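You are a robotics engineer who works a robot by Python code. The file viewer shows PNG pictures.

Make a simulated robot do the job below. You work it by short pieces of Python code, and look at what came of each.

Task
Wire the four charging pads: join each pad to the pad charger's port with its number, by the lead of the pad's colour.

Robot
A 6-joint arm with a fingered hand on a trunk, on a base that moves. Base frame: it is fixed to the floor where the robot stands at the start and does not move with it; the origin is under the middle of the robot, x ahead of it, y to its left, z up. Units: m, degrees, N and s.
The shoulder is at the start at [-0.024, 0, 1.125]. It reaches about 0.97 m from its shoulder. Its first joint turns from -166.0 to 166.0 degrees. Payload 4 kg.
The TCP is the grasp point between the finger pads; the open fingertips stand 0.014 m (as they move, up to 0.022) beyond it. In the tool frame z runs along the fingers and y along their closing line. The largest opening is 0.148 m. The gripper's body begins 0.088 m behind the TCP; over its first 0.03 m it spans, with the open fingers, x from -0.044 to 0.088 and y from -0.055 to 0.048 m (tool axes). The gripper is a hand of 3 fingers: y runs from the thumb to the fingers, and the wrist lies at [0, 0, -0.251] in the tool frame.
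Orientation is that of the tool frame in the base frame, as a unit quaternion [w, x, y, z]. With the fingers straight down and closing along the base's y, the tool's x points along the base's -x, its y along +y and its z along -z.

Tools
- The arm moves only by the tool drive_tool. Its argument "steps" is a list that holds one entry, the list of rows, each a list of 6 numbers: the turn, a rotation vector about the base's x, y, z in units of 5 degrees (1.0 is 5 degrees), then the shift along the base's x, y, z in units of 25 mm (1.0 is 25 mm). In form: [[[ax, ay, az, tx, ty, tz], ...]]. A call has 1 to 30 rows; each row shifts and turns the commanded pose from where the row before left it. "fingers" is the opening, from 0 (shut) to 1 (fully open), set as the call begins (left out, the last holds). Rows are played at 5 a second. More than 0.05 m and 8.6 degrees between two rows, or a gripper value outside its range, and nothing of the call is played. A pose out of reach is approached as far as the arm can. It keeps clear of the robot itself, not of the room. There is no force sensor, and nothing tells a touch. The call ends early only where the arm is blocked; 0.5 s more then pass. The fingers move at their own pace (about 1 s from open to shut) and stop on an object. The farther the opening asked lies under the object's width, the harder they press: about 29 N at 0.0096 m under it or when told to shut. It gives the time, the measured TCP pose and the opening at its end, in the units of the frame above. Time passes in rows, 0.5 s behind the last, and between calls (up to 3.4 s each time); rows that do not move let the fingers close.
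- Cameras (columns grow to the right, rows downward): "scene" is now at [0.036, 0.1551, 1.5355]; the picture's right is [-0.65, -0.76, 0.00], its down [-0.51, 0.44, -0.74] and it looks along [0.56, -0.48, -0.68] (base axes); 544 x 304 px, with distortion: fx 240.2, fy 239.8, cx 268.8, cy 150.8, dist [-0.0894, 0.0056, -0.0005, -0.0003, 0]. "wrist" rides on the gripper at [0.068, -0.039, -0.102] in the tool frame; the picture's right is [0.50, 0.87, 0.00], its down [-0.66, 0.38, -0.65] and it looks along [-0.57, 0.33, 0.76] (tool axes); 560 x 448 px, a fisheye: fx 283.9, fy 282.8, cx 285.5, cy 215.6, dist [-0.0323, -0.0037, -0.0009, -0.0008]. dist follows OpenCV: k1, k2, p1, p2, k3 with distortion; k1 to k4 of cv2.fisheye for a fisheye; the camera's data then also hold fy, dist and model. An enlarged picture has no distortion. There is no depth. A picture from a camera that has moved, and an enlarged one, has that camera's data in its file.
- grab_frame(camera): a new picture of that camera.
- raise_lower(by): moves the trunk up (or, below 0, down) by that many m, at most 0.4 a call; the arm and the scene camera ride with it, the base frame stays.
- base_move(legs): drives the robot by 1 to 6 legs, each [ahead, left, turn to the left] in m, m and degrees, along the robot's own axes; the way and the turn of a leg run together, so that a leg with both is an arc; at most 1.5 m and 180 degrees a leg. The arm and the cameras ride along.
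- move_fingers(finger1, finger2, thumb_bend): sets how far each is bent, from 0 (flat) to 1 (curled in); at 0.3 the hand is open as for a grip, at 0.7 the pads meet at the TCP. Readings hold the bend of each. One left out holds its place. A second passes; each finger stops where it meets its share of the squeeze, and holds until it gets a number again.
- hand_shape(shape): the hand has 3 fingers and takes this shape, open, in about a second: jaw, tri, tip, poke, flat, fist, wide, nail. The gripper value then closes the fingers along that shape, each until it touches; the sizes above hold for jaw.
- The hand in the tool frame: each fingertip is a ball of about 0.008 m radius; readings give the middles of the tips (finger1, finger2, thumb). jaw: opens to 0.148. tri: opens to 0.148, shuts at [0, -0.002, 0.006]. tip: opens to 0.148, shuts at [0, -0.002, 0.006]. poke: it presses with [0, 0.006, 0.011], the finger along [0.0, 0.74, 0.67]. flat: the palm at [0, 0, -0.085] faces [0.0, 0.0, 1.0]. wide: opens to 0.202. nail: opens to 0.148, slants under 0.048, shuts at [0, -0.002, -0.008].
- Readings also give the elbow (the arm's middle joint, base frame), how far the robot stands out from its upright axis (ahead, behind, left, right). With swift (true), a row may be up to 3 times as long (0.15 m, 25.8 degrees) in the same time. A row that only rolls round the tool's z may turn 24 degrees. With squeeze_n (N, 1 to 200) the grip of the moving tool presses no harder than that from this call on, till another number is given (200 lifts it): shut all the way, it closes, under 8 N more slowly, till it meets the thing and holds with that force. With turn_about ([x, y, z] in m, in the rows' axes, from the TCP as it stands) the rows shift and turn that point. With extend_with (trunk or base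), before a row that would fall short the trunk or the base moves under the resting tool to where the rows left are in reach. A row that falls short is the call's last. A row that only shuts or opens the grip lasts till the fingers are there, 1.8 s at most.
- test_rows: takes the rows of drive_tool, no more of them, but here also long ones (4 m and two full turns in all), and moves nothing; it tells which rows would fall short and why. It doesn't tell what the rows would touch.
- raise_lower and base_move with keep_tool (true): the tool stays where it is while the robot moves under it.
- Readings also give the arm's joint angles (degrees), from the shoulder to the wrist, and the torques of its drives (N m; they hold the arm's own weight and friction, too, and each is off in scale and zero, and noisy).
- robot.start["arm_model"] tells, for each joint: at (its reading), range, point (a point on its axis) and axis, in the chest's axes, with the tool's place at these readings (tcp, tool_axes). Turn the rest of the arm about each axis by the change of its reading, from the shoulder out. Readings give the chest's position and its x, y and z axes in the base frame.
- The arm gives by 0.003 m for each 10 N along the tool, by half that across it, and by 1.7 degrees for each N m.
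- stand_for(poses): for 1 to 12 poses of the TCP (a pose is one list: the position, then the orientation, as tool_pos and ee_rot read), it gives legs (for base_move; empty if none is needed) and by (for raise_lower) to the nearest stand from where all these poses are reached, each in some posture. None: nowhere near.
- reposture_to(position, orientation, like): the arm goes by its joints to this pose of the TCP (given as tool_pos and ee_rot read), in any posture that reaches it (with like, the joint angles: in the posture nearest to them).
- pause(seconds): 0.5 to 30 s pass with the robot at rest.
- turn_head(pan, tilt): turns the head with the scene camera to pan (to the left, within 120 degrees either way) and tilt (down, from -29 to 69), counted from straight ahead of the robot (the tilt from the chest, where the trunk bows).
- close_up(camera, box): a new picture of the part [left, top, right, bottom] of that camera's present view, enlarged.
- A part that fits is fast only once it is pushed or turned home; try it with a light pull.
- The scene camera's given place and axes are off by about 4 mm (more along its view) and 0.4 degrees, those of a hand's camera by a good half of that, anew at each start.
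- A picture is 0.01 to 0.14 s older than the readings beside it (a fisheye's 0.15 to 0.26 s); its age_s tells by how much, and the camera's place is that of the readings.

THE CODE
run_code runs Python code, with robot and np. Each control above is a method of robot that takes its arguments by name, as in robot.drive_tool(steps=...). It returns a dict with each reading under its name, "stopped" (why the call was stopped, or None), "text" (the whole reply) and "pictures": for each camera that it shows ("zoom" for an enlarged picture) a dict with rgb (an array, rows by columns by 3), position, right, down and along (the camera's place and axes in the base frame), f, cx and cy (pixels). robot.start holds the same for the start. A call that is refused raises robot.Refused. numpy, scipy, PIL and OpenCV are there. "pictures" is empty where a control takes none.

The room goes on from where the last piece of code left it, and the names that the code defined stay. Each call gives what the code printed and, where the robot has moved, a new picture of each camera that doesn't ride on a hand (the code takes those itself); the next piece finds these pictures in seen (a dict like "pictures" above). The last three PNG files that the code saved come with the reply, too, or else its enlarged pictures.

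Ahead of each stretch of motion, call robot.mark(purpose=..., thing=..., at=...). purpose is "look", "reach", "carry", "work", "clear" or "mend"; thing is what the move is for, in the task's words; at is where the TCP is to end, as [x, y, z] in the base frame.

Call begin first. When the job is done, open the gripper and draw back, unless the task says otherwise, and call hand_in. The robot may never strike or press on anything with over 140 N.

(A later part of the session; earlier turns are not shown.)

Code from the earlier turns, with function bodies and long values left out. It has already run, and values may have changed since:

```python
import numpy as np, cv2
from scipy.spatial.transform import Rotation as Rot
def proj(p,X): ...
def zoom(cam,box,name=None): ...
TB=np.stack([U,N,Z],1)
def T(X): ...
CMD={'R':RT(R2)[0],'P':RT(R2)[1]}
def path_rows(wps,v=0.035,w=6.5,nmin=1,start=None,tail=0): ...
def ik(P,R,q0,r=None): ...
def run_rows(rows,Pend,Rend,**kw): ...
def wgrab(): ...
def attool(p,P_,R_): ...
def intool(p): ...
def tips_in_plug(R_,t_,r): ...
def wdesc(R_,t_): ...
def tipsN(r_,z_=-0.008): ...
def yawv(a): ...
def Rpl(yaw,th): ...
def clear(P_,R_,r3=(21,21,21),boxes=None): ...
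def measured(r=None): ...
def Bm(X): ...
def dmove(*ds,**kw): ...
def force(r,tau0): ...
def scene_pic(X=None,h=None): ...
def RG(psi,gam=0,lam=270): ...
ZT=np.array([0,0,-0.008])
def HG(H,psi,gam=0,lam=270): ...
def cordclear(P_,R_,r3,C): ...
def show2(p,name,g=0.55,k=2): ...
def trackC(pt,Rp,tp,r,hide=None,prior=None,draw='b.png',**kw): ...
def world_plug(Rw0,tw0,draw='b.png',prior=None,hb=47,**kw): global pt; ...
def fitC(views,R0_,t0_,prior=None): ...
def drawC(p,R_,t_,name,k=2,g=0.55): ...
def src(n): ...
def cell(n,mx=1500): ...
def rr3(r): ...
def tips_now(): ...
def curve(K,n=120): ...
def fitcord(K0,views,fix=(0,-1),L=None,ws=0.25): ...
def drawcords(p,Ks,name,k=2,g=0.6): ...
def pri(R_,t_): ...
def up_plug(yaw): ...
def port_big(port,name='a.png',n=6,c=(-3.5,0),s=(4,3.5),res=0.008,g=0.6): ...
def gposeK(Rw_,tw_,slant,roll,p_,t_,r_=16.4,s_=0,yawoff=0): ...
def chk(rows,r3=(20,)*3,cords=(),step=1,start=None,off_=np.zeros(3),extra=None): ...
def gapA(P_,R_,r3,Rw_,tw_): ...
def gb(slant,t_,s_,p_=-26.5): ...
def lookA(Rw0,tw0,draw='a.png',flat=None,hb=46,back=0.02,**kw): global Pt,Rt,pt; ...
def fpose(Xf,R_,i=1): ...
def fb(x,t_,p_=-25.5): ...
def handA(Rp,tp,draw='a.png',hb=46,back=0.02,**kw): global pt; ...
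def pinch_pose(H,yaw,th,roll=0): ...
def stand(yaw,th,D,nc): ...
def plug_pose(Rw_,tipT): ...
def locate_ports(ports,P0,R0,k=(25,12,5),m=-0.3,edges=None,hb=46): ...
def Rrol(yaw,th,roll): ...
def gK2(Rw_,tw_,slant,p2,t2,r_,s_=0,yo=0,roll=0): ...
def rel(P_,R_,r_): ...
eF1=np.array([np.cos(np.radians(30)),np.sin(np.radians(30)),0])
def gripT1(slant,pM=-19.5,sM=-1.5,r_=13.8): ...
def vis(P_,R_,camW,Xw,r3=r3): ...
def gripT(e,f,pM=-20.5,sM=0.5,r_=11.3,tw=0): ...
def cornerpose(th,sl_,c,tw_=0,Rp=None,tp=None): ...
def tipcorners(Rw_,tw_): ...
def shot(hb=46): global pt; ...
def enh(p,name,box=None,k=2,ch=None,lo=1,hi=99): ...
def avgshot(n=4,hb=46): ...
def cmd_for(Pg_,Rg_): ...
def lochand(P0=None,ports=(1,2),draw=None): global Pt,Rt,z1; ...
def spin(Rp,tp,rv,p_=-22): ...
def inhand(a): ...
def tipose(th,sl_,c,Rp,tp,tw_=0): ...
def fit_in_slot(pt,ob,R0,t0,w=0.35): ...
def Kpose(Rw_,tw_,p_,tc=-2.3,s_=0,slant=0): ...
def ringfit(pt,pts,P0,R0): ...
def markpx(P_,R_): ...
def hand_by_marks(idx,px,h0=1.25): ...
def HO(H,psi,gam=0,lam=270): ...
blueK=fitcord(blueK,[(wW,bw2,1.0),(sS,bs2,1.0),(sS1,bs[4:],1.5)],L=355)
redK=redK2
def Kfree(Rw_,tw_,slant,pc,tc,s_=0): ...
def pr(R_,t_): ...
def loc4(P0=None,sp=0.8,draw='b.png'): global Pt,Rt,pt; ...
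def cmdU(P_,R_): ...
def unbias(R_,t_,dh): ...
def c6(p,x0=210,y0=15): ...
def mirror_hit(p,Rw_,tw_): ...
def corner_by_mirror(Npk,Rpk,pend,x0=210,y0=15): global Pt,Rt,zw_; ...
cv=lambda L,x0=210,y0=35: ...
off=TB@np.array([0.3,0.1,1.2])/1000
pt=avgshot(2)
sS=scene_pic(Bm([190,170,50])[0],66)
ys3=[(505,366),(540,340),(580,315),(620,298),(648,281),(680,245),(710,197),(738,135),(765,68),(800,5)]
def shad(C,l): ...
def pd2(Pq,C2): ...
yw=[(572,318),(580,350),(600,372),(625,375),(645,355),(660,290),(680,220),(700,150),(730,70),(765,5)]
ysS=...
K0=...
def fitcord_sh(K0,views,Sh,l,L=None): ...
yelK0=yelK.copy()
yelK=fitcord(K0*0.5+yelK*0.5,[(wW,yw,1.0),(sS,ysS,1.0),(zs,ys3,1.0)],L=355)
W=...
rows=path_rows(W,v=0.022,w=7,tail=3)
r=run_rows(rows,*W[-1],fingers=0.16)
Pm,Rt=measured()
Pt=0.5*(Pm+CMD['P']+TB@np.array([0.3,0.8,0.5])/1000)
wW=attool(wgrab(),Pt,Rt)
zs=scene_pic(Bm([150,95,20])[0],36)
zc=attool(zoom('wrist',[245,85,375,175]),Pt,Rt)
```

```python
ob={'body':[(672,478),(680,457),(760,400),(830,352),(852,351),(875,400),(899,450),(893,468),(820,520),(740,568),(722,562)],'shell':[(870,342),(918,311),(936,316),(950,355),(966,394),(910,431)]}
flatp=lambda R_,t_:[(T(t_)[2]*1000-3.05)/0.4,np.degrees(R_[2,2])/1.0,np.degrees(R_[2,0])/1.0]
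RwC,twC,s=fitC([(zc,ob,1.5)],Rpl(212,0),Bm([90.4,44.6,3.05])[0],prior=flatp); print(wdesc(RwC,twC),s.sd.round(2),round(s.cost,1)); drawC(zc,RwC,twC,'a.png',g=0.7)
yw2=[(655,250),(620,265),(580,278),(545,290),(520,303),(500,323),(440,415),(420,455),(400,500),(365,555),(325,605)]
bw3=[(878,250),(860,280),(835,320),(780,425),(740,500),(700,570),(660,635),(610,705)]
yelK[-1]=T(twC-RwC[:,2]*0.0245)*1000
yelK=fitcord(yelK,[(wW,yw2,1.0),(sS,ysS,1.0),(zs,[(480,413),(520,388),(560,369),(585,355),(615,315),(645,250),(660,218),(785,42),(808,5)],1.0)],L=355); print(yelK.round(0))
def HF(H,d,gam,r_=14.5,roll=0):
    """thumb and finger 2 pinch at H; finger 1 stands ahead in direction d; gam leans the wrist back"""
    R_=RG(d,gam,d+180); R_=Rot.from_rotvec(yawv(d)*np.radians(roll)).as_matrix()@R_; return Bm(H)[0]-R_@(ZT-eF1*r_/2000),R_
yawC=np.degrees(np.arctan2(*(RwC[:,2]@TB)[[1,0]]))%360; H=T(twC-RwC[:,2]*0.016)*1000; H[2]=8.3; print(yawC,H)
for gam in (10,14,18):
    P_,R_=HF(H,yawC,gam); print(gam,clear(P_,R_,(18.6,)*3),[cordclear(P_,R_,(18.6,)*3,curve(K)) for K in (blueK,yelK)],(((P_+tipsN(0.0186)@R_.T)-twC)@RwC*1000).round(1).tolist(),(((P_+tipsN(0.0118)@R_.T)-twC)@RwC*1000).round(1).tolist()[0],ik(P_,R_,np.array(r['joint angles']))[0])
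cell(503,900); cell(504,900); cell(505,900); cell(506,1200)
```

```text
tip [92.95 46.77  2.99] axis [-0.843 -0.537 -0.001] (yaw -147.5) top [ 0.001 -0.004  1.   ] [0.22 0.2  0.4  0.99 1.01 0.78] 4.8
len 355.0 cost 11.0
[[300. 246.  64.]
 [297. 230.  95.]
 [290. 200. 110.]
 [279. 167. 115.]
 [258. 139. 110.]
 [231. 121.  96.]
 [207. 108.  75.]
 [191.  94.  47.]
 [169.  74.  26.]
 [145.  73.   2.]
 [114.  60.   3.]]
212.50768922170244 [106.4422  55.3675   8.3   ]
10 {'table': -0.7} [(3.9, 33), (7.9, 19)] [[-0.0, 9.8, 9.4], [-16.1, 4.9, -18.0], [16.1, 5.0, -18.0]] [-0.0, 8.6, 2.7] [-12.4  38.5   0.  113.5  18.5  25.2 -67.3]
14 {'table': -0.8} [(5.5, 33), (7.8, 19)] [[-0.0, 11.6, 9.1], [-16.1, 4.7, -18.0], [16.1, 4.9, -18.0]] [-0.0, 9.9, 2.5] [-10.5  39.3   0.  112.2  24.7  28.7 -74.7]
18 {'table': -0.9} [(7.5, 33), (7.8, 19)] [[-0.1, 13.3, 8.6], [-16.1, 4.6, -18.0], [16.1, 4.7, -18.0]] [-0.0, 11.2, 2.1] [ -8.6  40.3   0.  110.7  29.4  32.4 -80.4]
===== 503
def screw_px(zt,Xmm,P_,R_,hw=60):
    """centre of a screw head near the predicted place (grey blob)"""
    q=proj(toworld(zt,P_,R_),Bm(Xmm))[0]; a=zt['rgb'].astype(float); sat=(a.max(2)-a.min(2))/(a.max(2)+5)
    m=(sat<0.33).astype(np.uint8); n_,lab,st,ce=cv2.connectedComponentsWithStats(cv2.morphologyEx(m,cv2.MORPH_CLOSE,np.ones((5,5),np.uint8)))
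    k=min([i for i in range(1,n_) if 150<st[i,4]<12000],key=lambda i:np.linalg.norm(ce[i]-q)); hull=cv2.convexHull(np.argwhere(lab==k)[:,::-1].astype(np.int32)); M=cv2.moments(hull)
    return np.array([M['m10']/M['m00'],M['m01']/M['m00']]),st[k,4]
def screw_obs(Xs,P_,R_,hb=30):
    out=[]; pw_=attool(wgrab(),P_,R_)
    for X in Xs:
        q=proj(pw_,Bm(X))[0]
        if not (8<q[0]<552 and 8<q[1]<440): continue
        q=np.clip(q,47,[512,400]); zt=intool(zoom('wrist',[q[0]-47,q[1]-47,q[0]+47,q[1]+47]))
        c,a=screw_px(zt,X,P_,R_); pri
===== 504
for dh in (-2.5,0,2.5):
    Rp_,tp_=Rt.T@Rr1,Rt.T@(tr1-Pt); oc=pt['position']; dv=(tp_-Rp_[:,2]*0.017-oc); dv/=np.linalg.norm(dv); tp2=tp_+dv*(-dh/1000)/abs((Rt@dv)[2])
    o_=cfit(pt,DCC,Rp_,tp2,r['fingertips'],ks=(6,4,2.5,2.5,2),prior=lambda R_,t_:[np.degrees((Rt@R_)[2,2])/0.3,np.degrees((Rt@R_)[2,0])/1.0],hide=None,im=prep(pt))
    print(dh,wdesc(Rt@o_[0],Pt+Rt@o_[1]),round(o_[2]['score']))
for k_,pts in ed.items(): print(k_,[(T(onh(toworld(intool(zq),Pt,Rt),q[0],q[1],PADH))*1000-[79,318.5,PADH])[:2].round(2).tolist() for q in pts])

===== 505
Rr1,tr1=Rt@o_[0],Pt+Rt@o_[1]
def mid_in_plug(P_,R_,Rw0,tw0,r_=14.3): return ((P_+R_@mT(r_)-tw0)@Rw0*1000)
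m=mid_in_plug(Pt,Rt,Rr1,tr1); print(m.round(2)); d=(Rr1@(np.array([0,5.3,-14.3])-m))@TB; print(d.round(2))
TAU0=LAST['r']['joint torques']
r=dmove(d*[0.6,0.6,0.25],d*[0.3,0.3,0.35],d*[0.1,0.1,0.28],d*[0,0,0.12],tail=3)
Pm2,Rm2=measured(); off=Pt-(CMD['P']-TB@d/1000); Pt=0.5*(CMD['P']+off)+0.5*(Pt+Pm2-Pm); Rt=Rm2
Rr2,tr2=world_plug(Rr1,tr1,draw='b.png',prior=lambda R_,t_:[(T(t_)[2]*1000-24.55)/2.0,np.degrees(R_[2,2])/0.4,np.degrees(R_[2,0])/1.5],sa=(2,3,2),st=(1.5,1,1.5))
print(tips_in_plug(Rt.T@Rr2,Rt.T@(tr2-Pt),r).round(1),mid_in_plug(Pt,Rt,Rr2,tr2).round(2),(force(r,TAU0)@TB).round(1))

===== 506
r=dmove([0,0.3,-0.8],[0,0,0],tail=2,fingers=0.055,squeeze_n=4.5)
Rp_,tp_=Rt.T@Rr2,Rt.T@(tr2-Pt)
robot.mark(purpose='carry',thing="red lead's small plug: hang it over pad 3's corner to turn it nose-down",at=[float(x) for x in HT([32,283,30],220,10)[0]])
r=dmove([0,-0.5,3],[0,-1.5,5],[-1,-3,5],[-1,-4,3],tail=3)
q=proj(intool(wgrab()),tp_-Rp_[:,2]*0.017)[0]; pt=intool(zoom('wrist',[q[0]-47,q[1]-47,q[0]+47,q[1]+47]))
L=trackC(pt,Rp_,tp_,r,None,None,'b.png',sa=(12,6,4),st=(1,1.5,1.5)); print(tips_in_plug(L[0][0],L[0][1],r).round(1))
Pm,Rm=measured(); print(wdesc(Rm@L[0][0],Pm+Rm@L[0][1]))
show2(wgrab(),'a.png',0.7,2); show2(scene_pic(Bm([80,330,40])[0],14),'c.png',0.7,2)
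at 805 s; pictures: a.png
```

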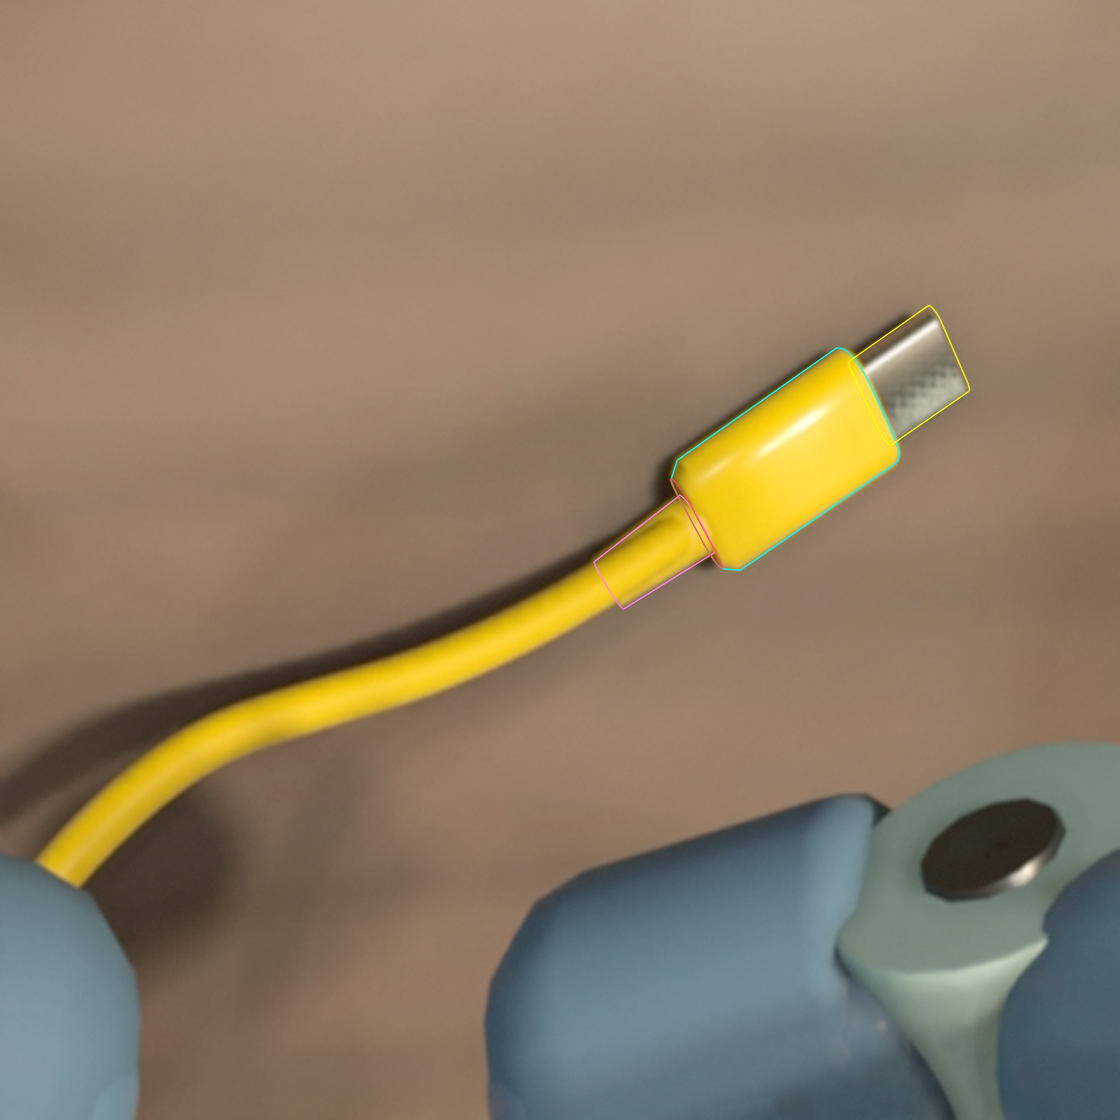

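```python
off=Pt-CMD['P']; print(off@TB*1000)
def cm(PR): return PR[0]-off,PR[1]
wps=[cm(HF(H+[10,4,32],yawC,14)),cm(HF(H+[0,0,9],yawC,14))]
rows=path_rows(wps,v=0.014,w=5,tail=3); chk(rows,(19.5,)*3,[blueK,yelK],off_=off)
robot.mark(purpose='reach',thing='small plug of the yellow lead',at=[float(x) for x in HF(H,yawC,14)[0]])
r=run_rows(rows,*wps[-1],fingers=0.15); TAU0=r['joint torques']
Pm,Rt=measured(); Pt=0.5*(Pm+CMD['P']+off)
Rw_,tw_=world_plug(RwC,twC,draw='b.png',prior=lambda R_,t_:[(T(t_)[2]*1000-3.05)/1.0,np.degrees(R_[2,2])/0.6,np.degrees(R_[2,0])/1.0],sa=(2,3,2),st=(1.5,1,1.5))
print(((Pt+tips_now()@Rt.T-tw_)@Rw_*1000).round(1).tolist(),((Pt-CMD['P'])@TB*1000).round(2)); drawC(pt,Rt.T@Rw_,Rt.T@(tw_-Pt),'a.png')
```

```text
[0.4965 1.0179 0.7126]
[157.  72.  81.] {'table': 70.8} [(42.5, 31), (36.3, 24)] [ -4.  30.   0. 112.  18.  37. -71.] 
[149.  69.  75.] {'table': 63.9} [(40.5, 31), (34.8, 38)] [ -5.  31.   0. 112.  18.  36. -71.] 
[140.  66.  67.] {'table': 56.1} [(34.0, 31), (32.9, 38)] [ -6.  32.   0. 113.  19.  35. -71.] 
[131.  63.  59.] {'table': 48.4} [(25.4, 31), (32.3, 38)] [ -7.  33.   0. 113.  20.  34. -72.] 
[122.  59.  51.] {'table': 40.6} [(16.9, 31), (31.8, 43)] [ -8.  34.   0. 113.  21.  33. -72.] 
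[113.  56.  43.] {'table': 32.2} [(9.0, 31), (30.8, 19)] [ -9.  35.   0. 113.  22.  32. -73.] 
[107.  54.  33.] {'table': 22.3} [(2.8, 31), (21.8, 19)] [-10.  36.   0. 113.  23.  31. -73.] 
[102.  52.  24.] {'table': 12.6} [(0.8, 31), (14.7, 19)] [-10.  38.   0. 113.  24.  30. -74.] 
[101.  52.  19.] {'table': 8.1} [(1.3, 31), (12.4, 19)] [-11.  38.   0. 113.  24.  29. -74.] 
rows 12 bad 0
t 807.4 tcp(T) [100.523   50.6759  10.8   ] err mm(T) [2.1419 1.1469 0.221 ] rot err [ 0.0211 -0.0702 -0.4163] stopped None
 bend [0.7, 0.69, 0.58] tips [[0.0157, 0.0104, -0.0077], [-0.0164, 0.0105, -0.0086], [0.0002, -0.0191, -0.0078]] 
 q [-10.7, 38.0, 0.0, 112.6, 24.1, 29.1, -73.5] tau [0.94, -20.04, 0.17, -3.39, 0.03, -0.01, -0.13]
   tool tip [3.85 3.95 9.5 ] axis tilt x 56.86 y 29.53 normal az 24.4 123 180
   tool tip [3.85 3.95 9.51] axis tilt x 56.86 y 29.53 normal az 24.3 123 180
   tool tip [3.86 3.95 9.5 ] axis tilt x 56.87 y 29.52 normal az 24.4 122 180
tip [92.6  47.92  3.1 ] axis [-0.851 -0.524  0.004] (yaw -148.4) top [ 0.016 -0.017  1.   ]
[[0.0, 20.6, 7.4], [-16.4, 13.5, -20.4], [17.3, 14.4, -20.1]] [1.32 1.08 0.47]
at 807 s; pictures: scene, b.png, a.png
```

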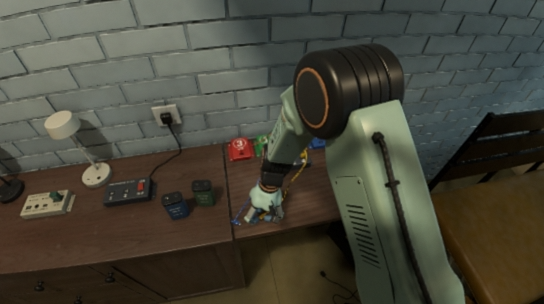

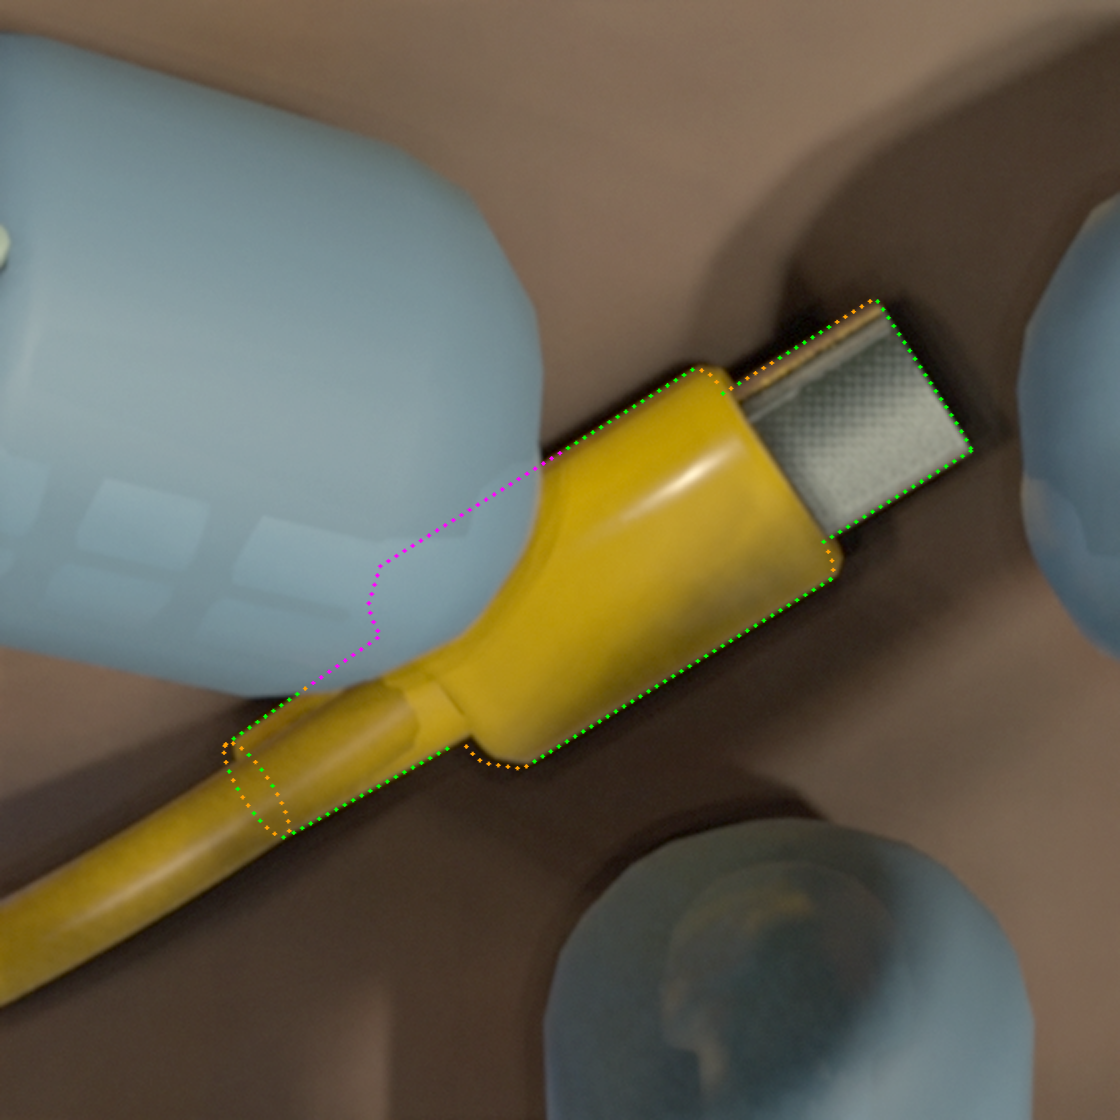

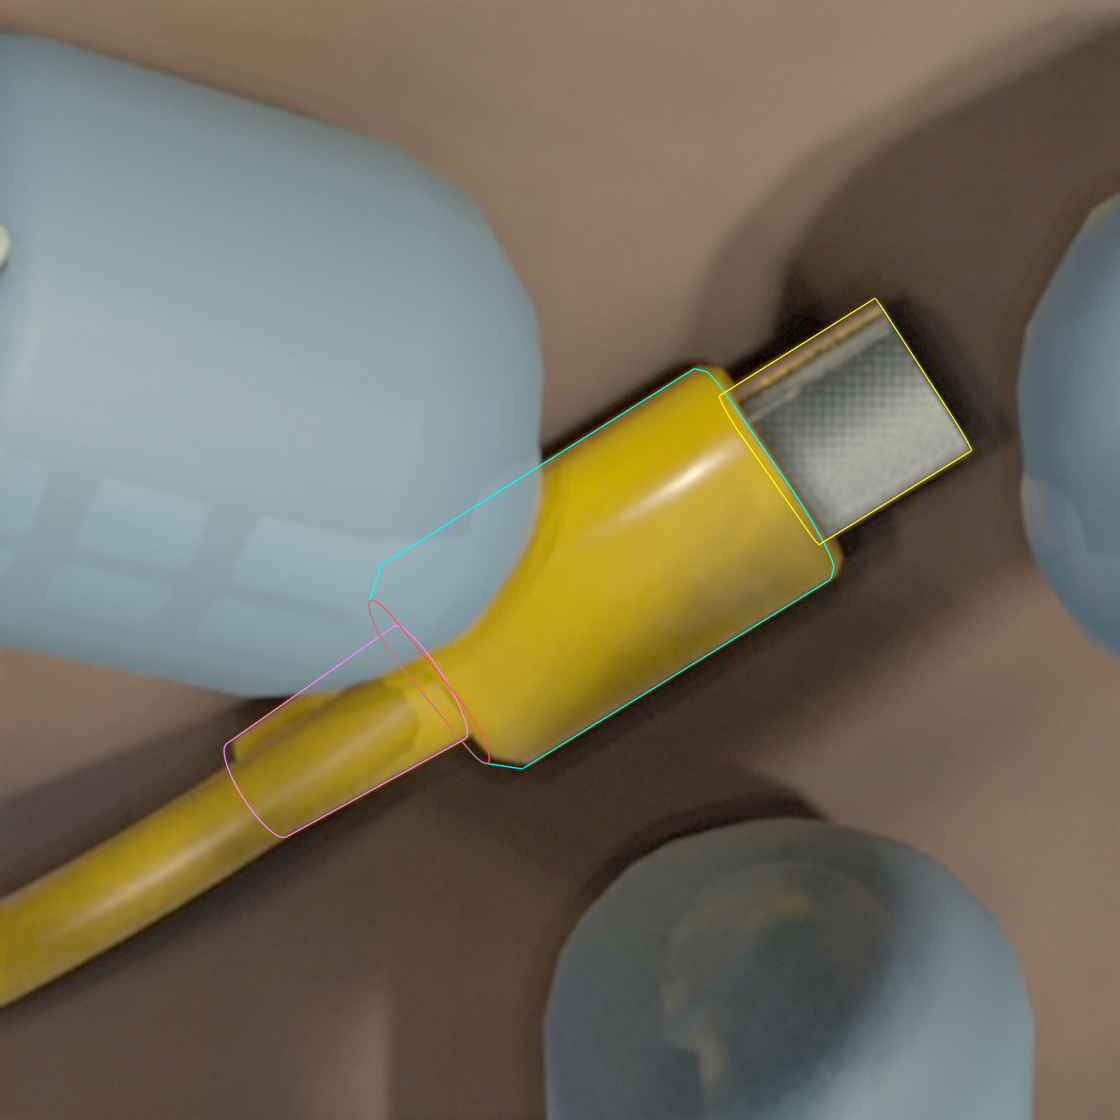

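```python
import time
import linecache
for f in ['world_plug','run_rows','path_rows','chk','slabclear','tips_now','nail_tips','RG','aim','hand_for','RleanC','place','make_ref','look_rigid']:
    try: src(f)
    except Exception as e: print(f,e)
w=wgrab(); show2(w,'a.png',0.7,2)
zs=scene_pic(Bm([110,60,20])[0],30); show2(zs,'c.png',0.6,2)
```

```text
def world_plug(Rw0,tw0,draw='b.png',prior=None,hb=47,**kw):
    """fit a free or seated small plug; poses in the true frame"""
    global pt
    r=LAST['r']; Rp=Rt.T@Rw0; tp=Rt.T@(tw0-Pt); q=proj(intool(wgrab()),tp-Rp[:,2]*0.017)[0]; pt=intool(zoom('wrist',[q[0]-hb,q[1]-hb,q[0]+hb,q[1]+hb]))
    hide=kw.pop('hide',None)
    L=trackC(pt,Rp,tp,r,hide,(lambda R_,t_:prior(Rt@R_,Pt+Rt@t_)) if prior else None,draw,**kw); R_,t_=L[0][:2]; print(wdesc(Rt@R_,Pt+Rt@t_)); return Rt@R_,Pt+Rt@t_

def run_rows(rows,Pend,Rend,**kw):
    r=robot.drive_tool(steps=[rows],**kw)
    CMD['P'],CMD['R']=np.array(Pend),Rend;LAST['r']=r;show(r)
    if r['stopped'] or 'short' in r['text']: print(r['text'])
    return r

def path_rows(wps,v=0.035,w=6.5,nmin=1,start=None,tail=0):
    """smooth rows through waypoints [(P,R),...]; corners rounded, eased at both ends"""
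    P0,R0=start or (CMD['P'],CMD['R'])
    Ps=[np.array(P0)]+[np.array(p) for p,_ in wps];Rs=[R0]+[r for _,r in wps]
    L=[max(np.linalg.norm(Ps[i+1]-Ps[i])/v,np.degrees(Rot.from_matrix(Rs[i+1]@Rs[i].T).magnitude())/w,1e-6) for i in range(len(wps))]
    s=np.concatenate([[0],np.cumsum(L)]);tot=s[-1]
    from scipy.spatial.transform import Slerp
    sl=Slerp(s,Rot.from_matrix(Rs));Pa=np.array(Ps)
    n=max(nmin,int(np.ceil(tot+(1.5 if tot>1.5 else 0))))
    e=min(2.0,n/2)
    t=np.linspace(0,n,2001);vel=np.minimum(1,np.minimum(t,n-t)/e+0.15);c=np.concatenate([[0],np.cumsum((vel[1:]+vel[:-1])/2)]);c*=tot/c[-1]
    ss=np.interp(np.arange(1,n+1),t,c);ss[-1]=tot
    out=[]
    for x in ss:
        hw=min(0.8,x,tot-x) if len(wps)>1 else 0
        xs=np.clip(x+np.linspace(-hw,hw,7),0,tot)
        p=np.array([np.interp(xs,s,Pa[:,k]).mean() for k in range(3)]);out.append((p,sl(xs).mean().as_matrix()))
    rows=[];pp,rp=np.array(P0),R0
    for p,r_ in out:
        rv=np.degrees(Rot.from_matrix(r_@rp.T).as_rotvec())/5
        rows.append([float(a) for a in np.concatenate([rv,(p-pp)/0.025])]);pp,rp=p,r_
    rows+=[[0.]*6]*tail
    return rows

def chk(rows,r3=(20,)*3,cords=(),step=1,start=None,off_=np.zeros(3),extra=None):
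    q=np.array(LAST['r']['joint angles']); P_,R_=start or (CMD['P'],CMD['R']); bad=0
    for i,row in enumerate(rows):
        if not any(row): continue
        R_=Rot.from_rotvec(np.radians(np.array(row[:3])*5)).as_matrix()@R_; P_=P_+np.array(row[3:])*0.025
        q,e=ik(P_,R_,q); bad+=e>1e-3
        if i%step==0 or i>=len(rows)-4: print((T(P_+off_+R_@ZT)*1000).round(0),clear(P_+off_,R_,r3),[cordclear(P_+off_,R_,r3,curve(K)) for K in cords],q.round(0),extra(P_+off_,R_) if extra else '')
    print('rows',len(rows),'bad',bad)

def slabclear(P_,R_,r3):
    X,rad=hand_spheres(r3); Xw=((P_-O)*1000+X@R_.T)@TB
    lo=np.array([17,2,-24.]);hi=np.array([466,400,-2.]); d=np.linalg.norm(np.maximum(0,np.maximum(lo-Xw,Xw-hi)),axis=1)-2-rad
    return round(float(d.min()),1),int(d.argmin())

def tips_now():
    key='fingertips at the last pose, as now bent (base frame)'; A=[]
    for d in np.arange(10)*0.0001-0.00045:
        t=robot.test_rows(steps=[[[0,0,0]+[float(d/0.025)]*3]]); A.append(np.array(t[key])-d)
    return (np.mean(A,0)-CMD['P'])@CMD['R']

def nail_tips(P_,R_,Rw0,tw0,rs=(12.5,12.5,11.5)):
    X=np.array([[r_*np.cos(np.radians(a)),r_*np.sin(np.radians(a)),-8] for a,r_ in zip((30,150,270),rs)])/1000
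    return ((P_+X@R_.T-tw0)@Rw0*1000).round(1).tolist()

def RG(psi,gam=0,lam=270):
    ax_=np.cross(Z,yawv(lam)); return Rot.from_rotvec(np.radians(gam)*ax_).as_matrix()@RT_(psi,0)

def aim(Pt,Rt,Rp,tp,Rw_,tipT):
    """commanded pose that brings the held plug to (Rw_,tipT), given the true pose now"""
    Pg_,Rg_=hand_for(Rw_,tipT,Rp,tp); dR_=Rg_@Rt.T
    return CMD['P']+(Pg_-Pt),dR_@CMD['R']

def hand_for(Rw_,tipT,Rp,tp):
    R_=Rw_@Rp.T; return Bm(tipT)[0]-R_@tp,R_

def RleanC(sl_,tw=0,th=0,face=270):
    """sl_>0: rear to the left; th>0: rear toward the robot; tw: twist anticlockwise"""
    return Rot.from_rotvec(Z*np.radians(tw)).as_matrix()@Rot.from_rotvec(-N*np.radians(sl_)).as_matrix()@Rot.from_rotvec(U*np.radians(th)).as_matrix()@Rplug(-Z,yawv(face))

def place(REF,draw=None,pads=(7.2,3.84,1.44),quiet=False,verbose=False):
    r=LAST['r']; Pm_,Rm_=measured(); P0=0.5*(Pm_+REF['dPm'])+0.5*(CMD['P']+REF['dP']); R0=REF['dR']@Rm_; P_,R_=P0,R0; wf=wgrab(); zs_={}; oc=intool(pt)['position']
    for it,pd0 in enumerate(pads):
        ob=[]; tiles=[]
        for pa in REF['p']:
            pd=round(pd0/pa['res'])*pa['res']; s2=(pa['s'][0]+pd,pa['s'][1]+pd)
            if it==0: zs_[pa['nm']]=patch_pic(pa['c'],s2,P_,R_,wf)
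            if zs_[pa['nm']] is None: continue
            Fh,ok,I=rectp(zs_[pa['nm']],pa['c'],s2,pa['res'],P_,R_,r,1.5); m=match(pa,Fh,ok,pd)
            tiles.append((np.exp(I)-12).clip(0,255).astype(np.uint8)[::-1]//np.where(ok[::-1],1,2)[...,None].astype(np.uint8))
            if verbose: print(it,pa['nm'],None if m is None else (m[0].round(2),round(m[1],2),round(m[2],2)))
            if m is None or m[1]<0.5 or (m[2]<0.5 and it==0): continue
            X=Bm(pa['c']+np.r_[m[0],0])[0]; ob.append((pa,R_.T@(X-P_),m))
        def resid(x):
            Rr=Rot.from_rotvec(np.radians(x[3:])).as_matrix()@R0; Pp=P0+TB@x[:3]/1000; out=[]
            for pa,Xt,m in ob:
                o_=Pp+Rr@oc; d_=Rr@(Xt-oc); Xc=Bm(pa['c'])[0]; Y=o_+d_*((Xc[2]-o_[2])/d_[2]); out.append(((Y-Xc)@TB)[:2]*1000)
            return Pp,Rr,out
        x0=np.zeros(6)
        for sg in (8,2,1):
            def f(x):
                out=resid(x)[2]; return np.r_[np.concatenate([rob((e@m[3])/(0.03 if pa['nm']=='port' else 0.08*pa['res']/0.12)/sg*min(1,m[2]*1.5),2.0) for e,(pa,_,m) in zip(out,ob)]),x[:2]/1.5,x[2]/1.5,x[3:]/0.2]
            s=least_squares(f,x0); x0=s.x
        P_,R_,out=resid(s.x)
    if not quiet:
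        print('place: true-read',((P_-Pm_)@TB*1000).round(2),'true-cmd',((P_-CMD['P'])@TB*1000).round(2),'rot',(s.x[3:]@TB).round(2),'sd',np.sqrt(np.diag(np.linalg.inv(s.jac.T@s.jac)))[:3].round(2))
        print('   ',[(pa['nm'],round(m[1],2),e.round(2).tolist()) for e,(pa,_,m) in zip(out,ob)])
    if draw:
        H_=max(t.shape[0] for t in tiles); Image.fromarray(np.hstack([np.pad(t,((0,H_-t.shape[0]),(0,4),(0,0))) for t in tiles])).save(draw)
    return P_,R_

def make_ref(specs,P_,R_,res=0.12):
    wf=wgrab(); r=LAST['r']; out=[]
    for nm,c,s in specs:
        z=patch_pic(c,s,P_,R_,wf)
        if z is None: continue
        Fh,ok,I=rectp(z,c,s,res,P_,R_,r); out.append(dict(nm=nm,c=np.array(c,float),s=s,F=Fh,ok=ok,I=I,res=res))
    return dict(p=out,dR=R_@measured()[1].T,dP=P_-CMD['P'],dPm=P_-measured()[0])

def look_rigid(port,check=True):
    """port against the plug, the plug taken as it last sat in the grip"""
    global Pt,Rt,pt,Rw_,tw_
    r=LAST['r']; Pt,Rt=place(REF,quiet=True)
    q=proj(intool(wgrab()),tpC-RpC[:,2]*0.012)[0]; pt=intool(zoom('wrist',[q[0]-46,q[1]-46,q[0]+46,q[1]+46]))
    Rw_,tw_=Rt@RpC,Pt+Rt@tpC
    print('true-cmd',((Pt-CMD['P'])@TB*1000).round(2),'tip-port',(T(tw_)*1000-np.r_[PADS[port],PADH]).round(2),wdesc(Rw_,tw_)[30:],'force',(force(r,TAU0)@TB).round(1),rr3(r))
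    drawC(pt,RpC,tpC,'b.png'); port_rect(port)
at 807 s; pictures: a.png, c.png
```

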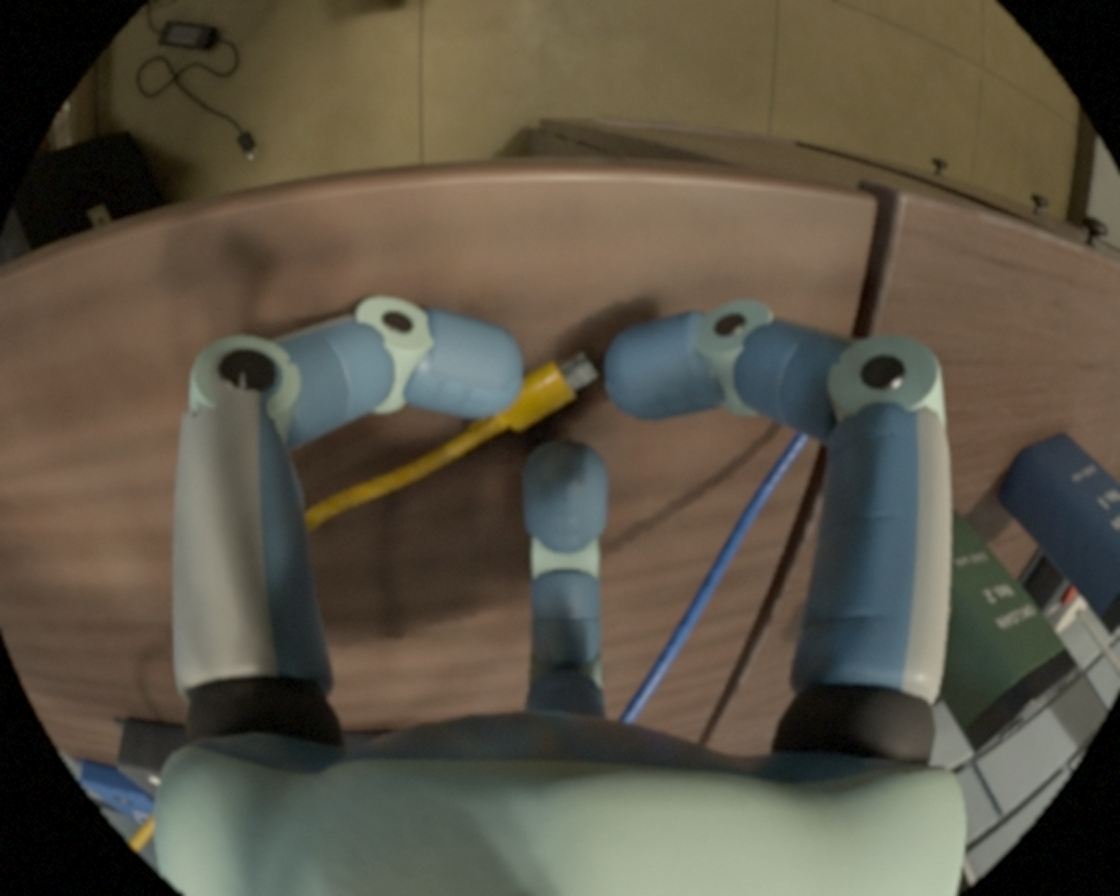

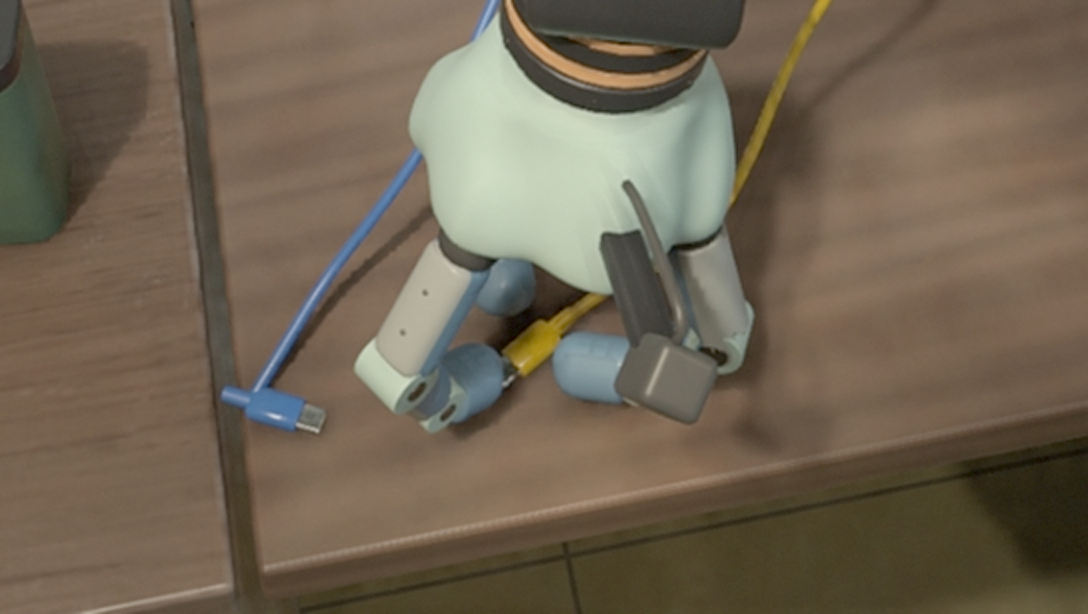

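```python
d=(Rw_@np.array([-0.45,0,2.2]))@TB; d[2]=0; print(d.round(2))
tn=tips_now()
Pg=Pt+TB@(d+[0,0,-9.0])/1000
print(((Pg+tn@Rt.T-tw_)@Rw_*1000).round(1).tolist(),clear(Pg,Rt,(19,)*3),[cordclear(Pg,Rt,(19,)*3,curve(K)) for K in (blueK,yelK)])
robot.mark(purpose='reach',thing='small plug of the yellow lead',at=[float(x) for x in CMD['P']+TB@(d+[0,0,-9.0])/1000])
r=dmove(d*0.5+[0,0,-3.5],d*0.5+[0,0,-3.8],[0,0,-1.7],tail=3)
print((force(r,TAU0)@TB).round(1),rr3(r))
off=Pt-(CMD['P']-TB@(d+[0,0,-9.0])/1000)
Pm,Rt=measured(); Pt=0.5*(Pm+CMD['P']+off)
Rw_,tw_=world_plug(Rw_,tw_,draw='b.png',prior=lambda R_,t_:[(T(t_)[2]*1000-3.05)/1.0,np.degrees(R_[2,2])/0.6,np.degrees(R_[2,0])/1.0],sa=(2,3,2),st=(1.5,1,1.5))
print(((Pt+tips_now()@Rt.T-tw_)@Rw_*1000).round(1).tolist(),((Pt-CMD['P'])@TB*1000).round(2)); drawC(pt,Rt.T@Rw_,Rt.T@(tw_-Pt),'a.png')
```

```text
[-2.11 -0.77  0.  ]
[[-0.2, 11.6, 9.6], [-16.6, 4.5, -18.2], [17.0, 5.4, -17.9]] {'table': -1.1} [(5.1, 33), (8.6, 19)]
t 809.0 tcp(T) [98.2334 48.9302  2.2   ] err mm(T) [1.9614 0.1717 0.621 ] rot err [ 0.1344 -0.0806 -0.4274] stopped None
 bend [0.7, 0.7, 0.57] tips [[0.0157, 0.0104, -0.0077], [-0.0169, 0.0086, -0.0081], [-0.0001, -0.0192, -0.0094]] 
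 q [-10.9, 39.2, 0.0, 112.5, 24.7, 28.2, -74.1] tau [0.94, -18.3, 0.58, -2.47, -0.18, 0.06, -0.06]
[-0.8 -0.6  3.2] [18.8 19.  19.2]
   tool tip [4.11 3.78 0.96] axis tilt x 56.94 y 29.48 normal az 24.3 136 196
   tool tip [4.09 3.8  1.  ] axis tilt x 56.88 y 29.51 normal az 24.2 136 196
   tool tip [4.09 3.78 0.97] axis tilt x 56.99 y 29.45 normal az 23.9 135 195
tip [92.59 47.49  2.5 ] axis [-0.851 -0.525  0.004] (yaw -148.3) top [ 0.017 -0.019  1.   ]
[[0.0, 12.3, 9.3], [-15.0, 5.3, -18.0], [17.2, 7.1, -18.5]] [1.64 0.63 0.54]
at 809 s; pictures: scene, b.png, a.png
```

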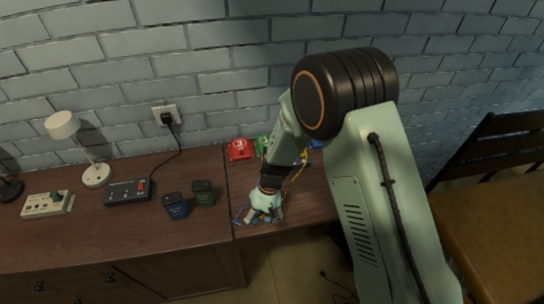

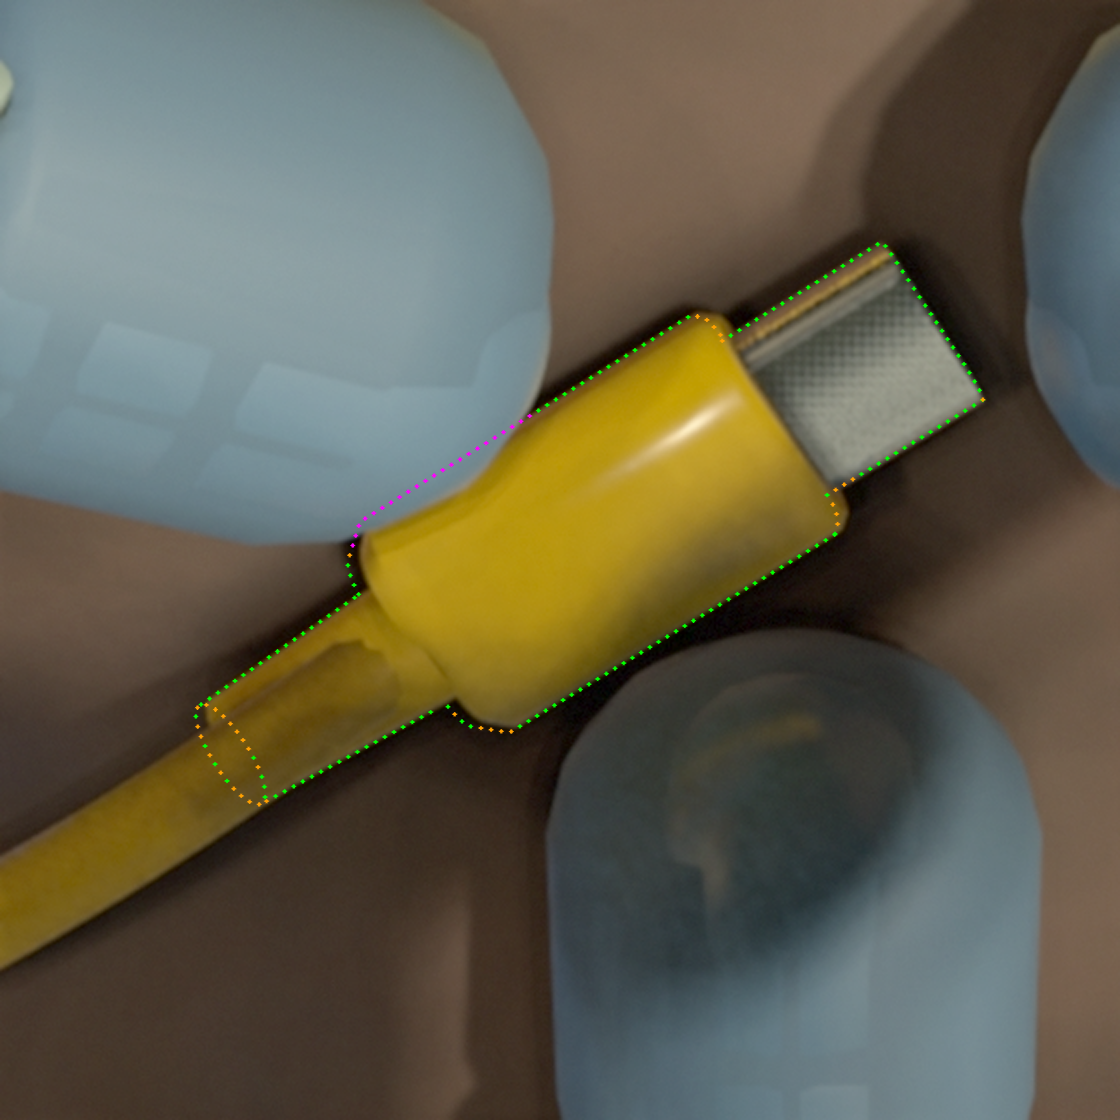

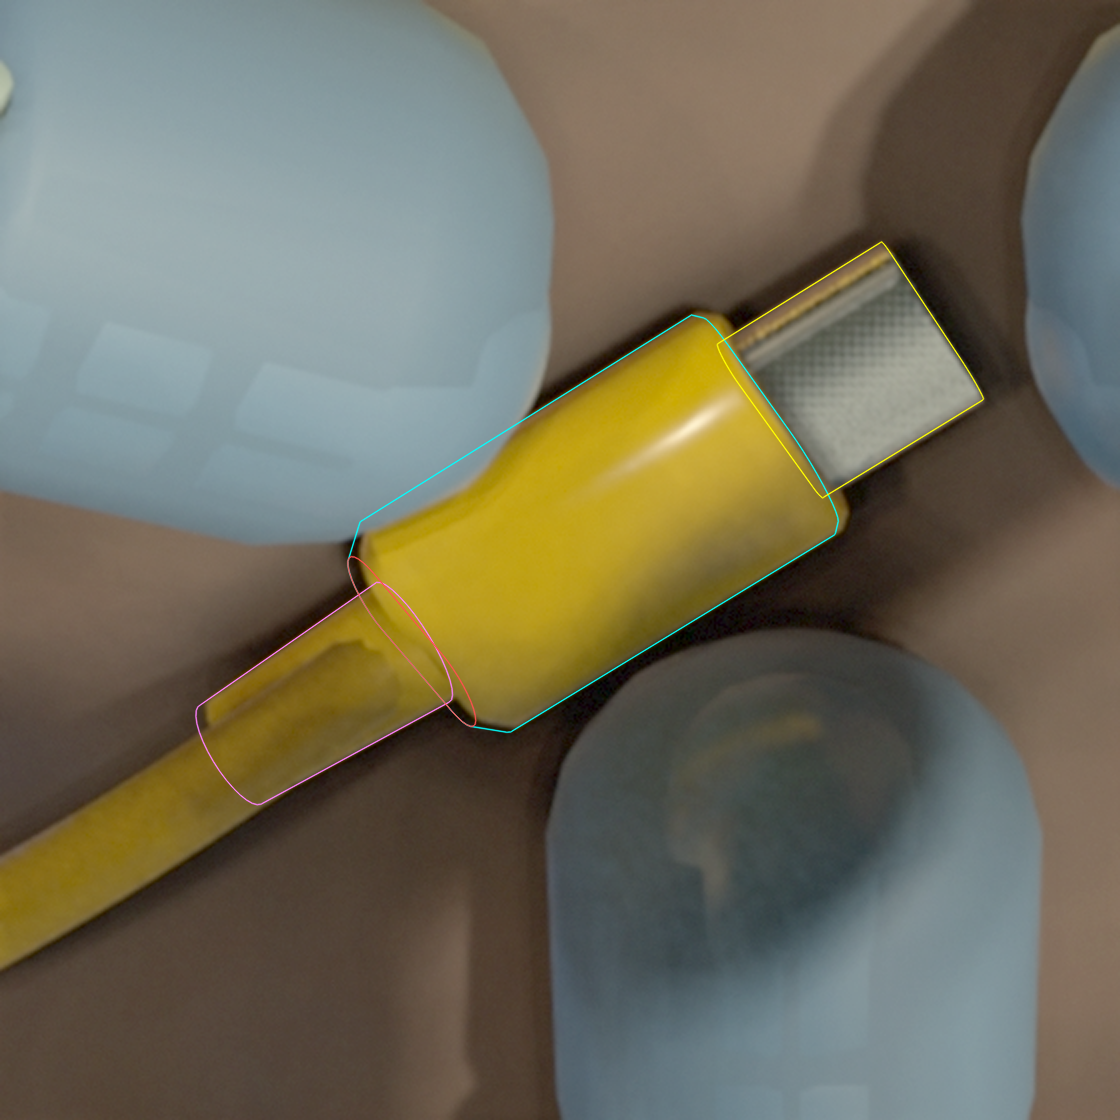

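```python
d=(Rw_@np.array([-0.6,0,0.0]))@TB; d[2]=0
r=dmove(d+[0,0,-0.4],[0,0,0],tail=2,fingers=0.055,squeeze_n=4.5)
print((force(r,TAU0)@TB).round(1),rr3(r))
Pm,Rt=measured(); Pt=0.5*(Pm+CMD['P']+off)
Rp_,tp_=Rt.T@Rw_,Rt.T@(tw_-Pt)
q=proj(intool(wgrab()),tp_-Rp_[:,2]*0.017)[0]; pt=intool(zoom('wrist',[q[0]-47,q[1]-47,q[0]+47,q[1]+47]))
L=trackC(pt,Rp_,tp_,r,None,None,'b.png',sa=(5,8,6),st=(1.5,1.5,1.5),n=4000,keep=8); print(tips_in_plug(L[0][0],L[0][1],r).round(1).tolist(),rr3(r))
print(wdesc(Rt@L[0][0],Pt+Rt@L[0][1]))
```

```text
t 810.2 tcp(T) [98.4831 48.7974  3.1   ] err mm(T) [ 2.526  -0.4716  1.921 ] rot err [ 0.0211 -0.0702 -0.4163] stopped None
 bend [0.75, 0.72, 0.6] tips [[0.0071, 0.0052, -0.011], [-0.0101, 0.0089, -0.009], [0.0003, -0.0136, -0.0096]] 
 q [-10.8, 39.3, 0.0, 112.4, 24.8, 28.2, -74.2] tau [0.39, -17.93, 0.39, -3.19, 0.05, -0.01, -0.09]
[-0.5  1.2  3.5] [ 8.8 13.5 13.6]
   tool tip [ 8.68  1.46 -0.04] axis tilt x 67.17 y 18.64 normal az 30.2 78 128
   tool tip [ 8.96  1.27 -0.51] axis tilt x 67.75 y 18.37 normal az 33.7 77 127
   tool tip [ 8.8   1.37 -0.25] axis tilt x 67.44 y 18.51 normal az 32.1 76 126
[[-3.6, 10.8, -2.7], [-12.9, 5.9, -16.9], [11.7, 6.0, -14.6]] [ 8.8 13.5 13.6]
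tip [92.74 42.72  4.4 ] axis [-0.735 -0.678  0.017] (yaw -137.3) top [0.014 0.01  1.   ]
at 810 s; pictures: scene, b.png
```

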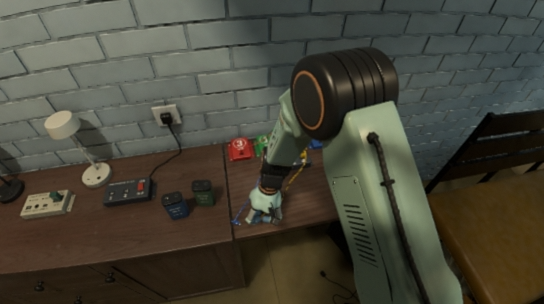

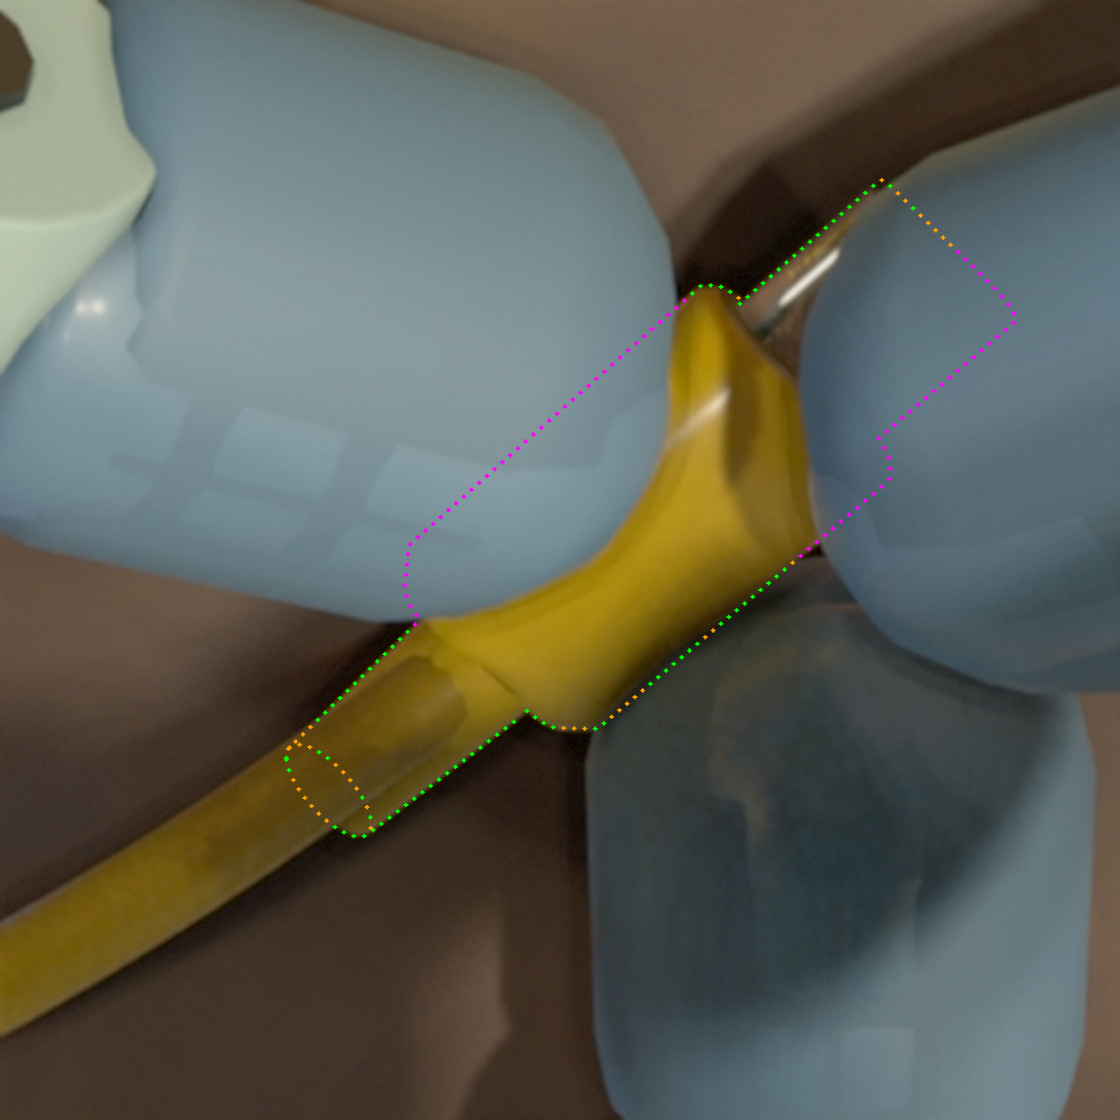

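```python
RpC,tpC=L[0][0],L[0][1]
robot.mark(purpose='carry',thing="small plug of the yellow lead to the table's front edge, to let it hang nose down",at=[float(x) for x in Bm([290,-40,15])[0]])
r=dmove([0,0,2.5],[0.5,-0.3,4.5],[2,-1,6],[3,-1.5,3],tail=2)
print((force(r,TAU0)@TB).round(1),rr3(r))
Pm,Rt=measured(); Pt=0.5*(Pm+CMD['P']+off)
q=proj(intool(wgrab()),tpC-RpC[:,2]*0.017)[0]; pt=intool(zoom('wrist',[q[0]-47,q[1]-47,q[0]+47,q[1]+47]))
L=trackC(pt,RpC,tpC,r,None,None,'b.png',sa=(8,10,8),st=(1.5,1.5,1.5),n=4000,keep=8); print(tips_in_plug(L[0][0],L[0][1],r).round(1).tolist(),rr3(r))
print(wdesc(Rt@L[0][0],Pt+Rt@L[0][1]))
zs=scene_pic(Bm([110,60,20])[0],30); show2(zs,'c.png',0.6,2)
```

```text
t 811.5 tcp(T) [103.3609  46.5242  16.1   ] err mm(T) [ 1.9038  0.0551 -1.079 ] rot err [ 0.0211 -0.0702 -0.4163] stopped None
 bend [0.74, 0.72, 0.6] tips [[0.0089, 0.0048, -0.0099], [-0.012, 0.0084, -0.0081], [0.0003, -0.0136, -0.0096]] 
 q [-10.3, 36.9, 0.0, 113.6, 24.0, 29.3, -73.8] tau [1.15, -19.57, 0.41, -3.8, -0.02, 0.05, -0.07]
[ 0.2 -0.3 -0.9] [10.1 14.6 13.6]
   tool tip [ 8.4   1.5  -0.24] axis tilt x 65.72 y 21.15 normal az 48.6 73 124
   tool tip [ 8.28  1.55 -0.1 ] axis tilt x 65.66 y 21.18 normal az 47.3 73 124
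   tool tip [ 8.28  1.55 -0.1 ] axis tilt x 65.63 y 21.19 normal az 47.4 73 124
[[-1.9, 10.0, -0.3], [-13.4, 5.8, -17.7], [11.7, 5.5, -14.7]] [10.1 14.6 13.6]
tip [98.06 40.48 19.04] axis [-0.762 -0.647  0.042] (yaw -139.7) top [-0.01   0.077  0.997]
at 812 s; pictures: scene, b.png, c.png
```

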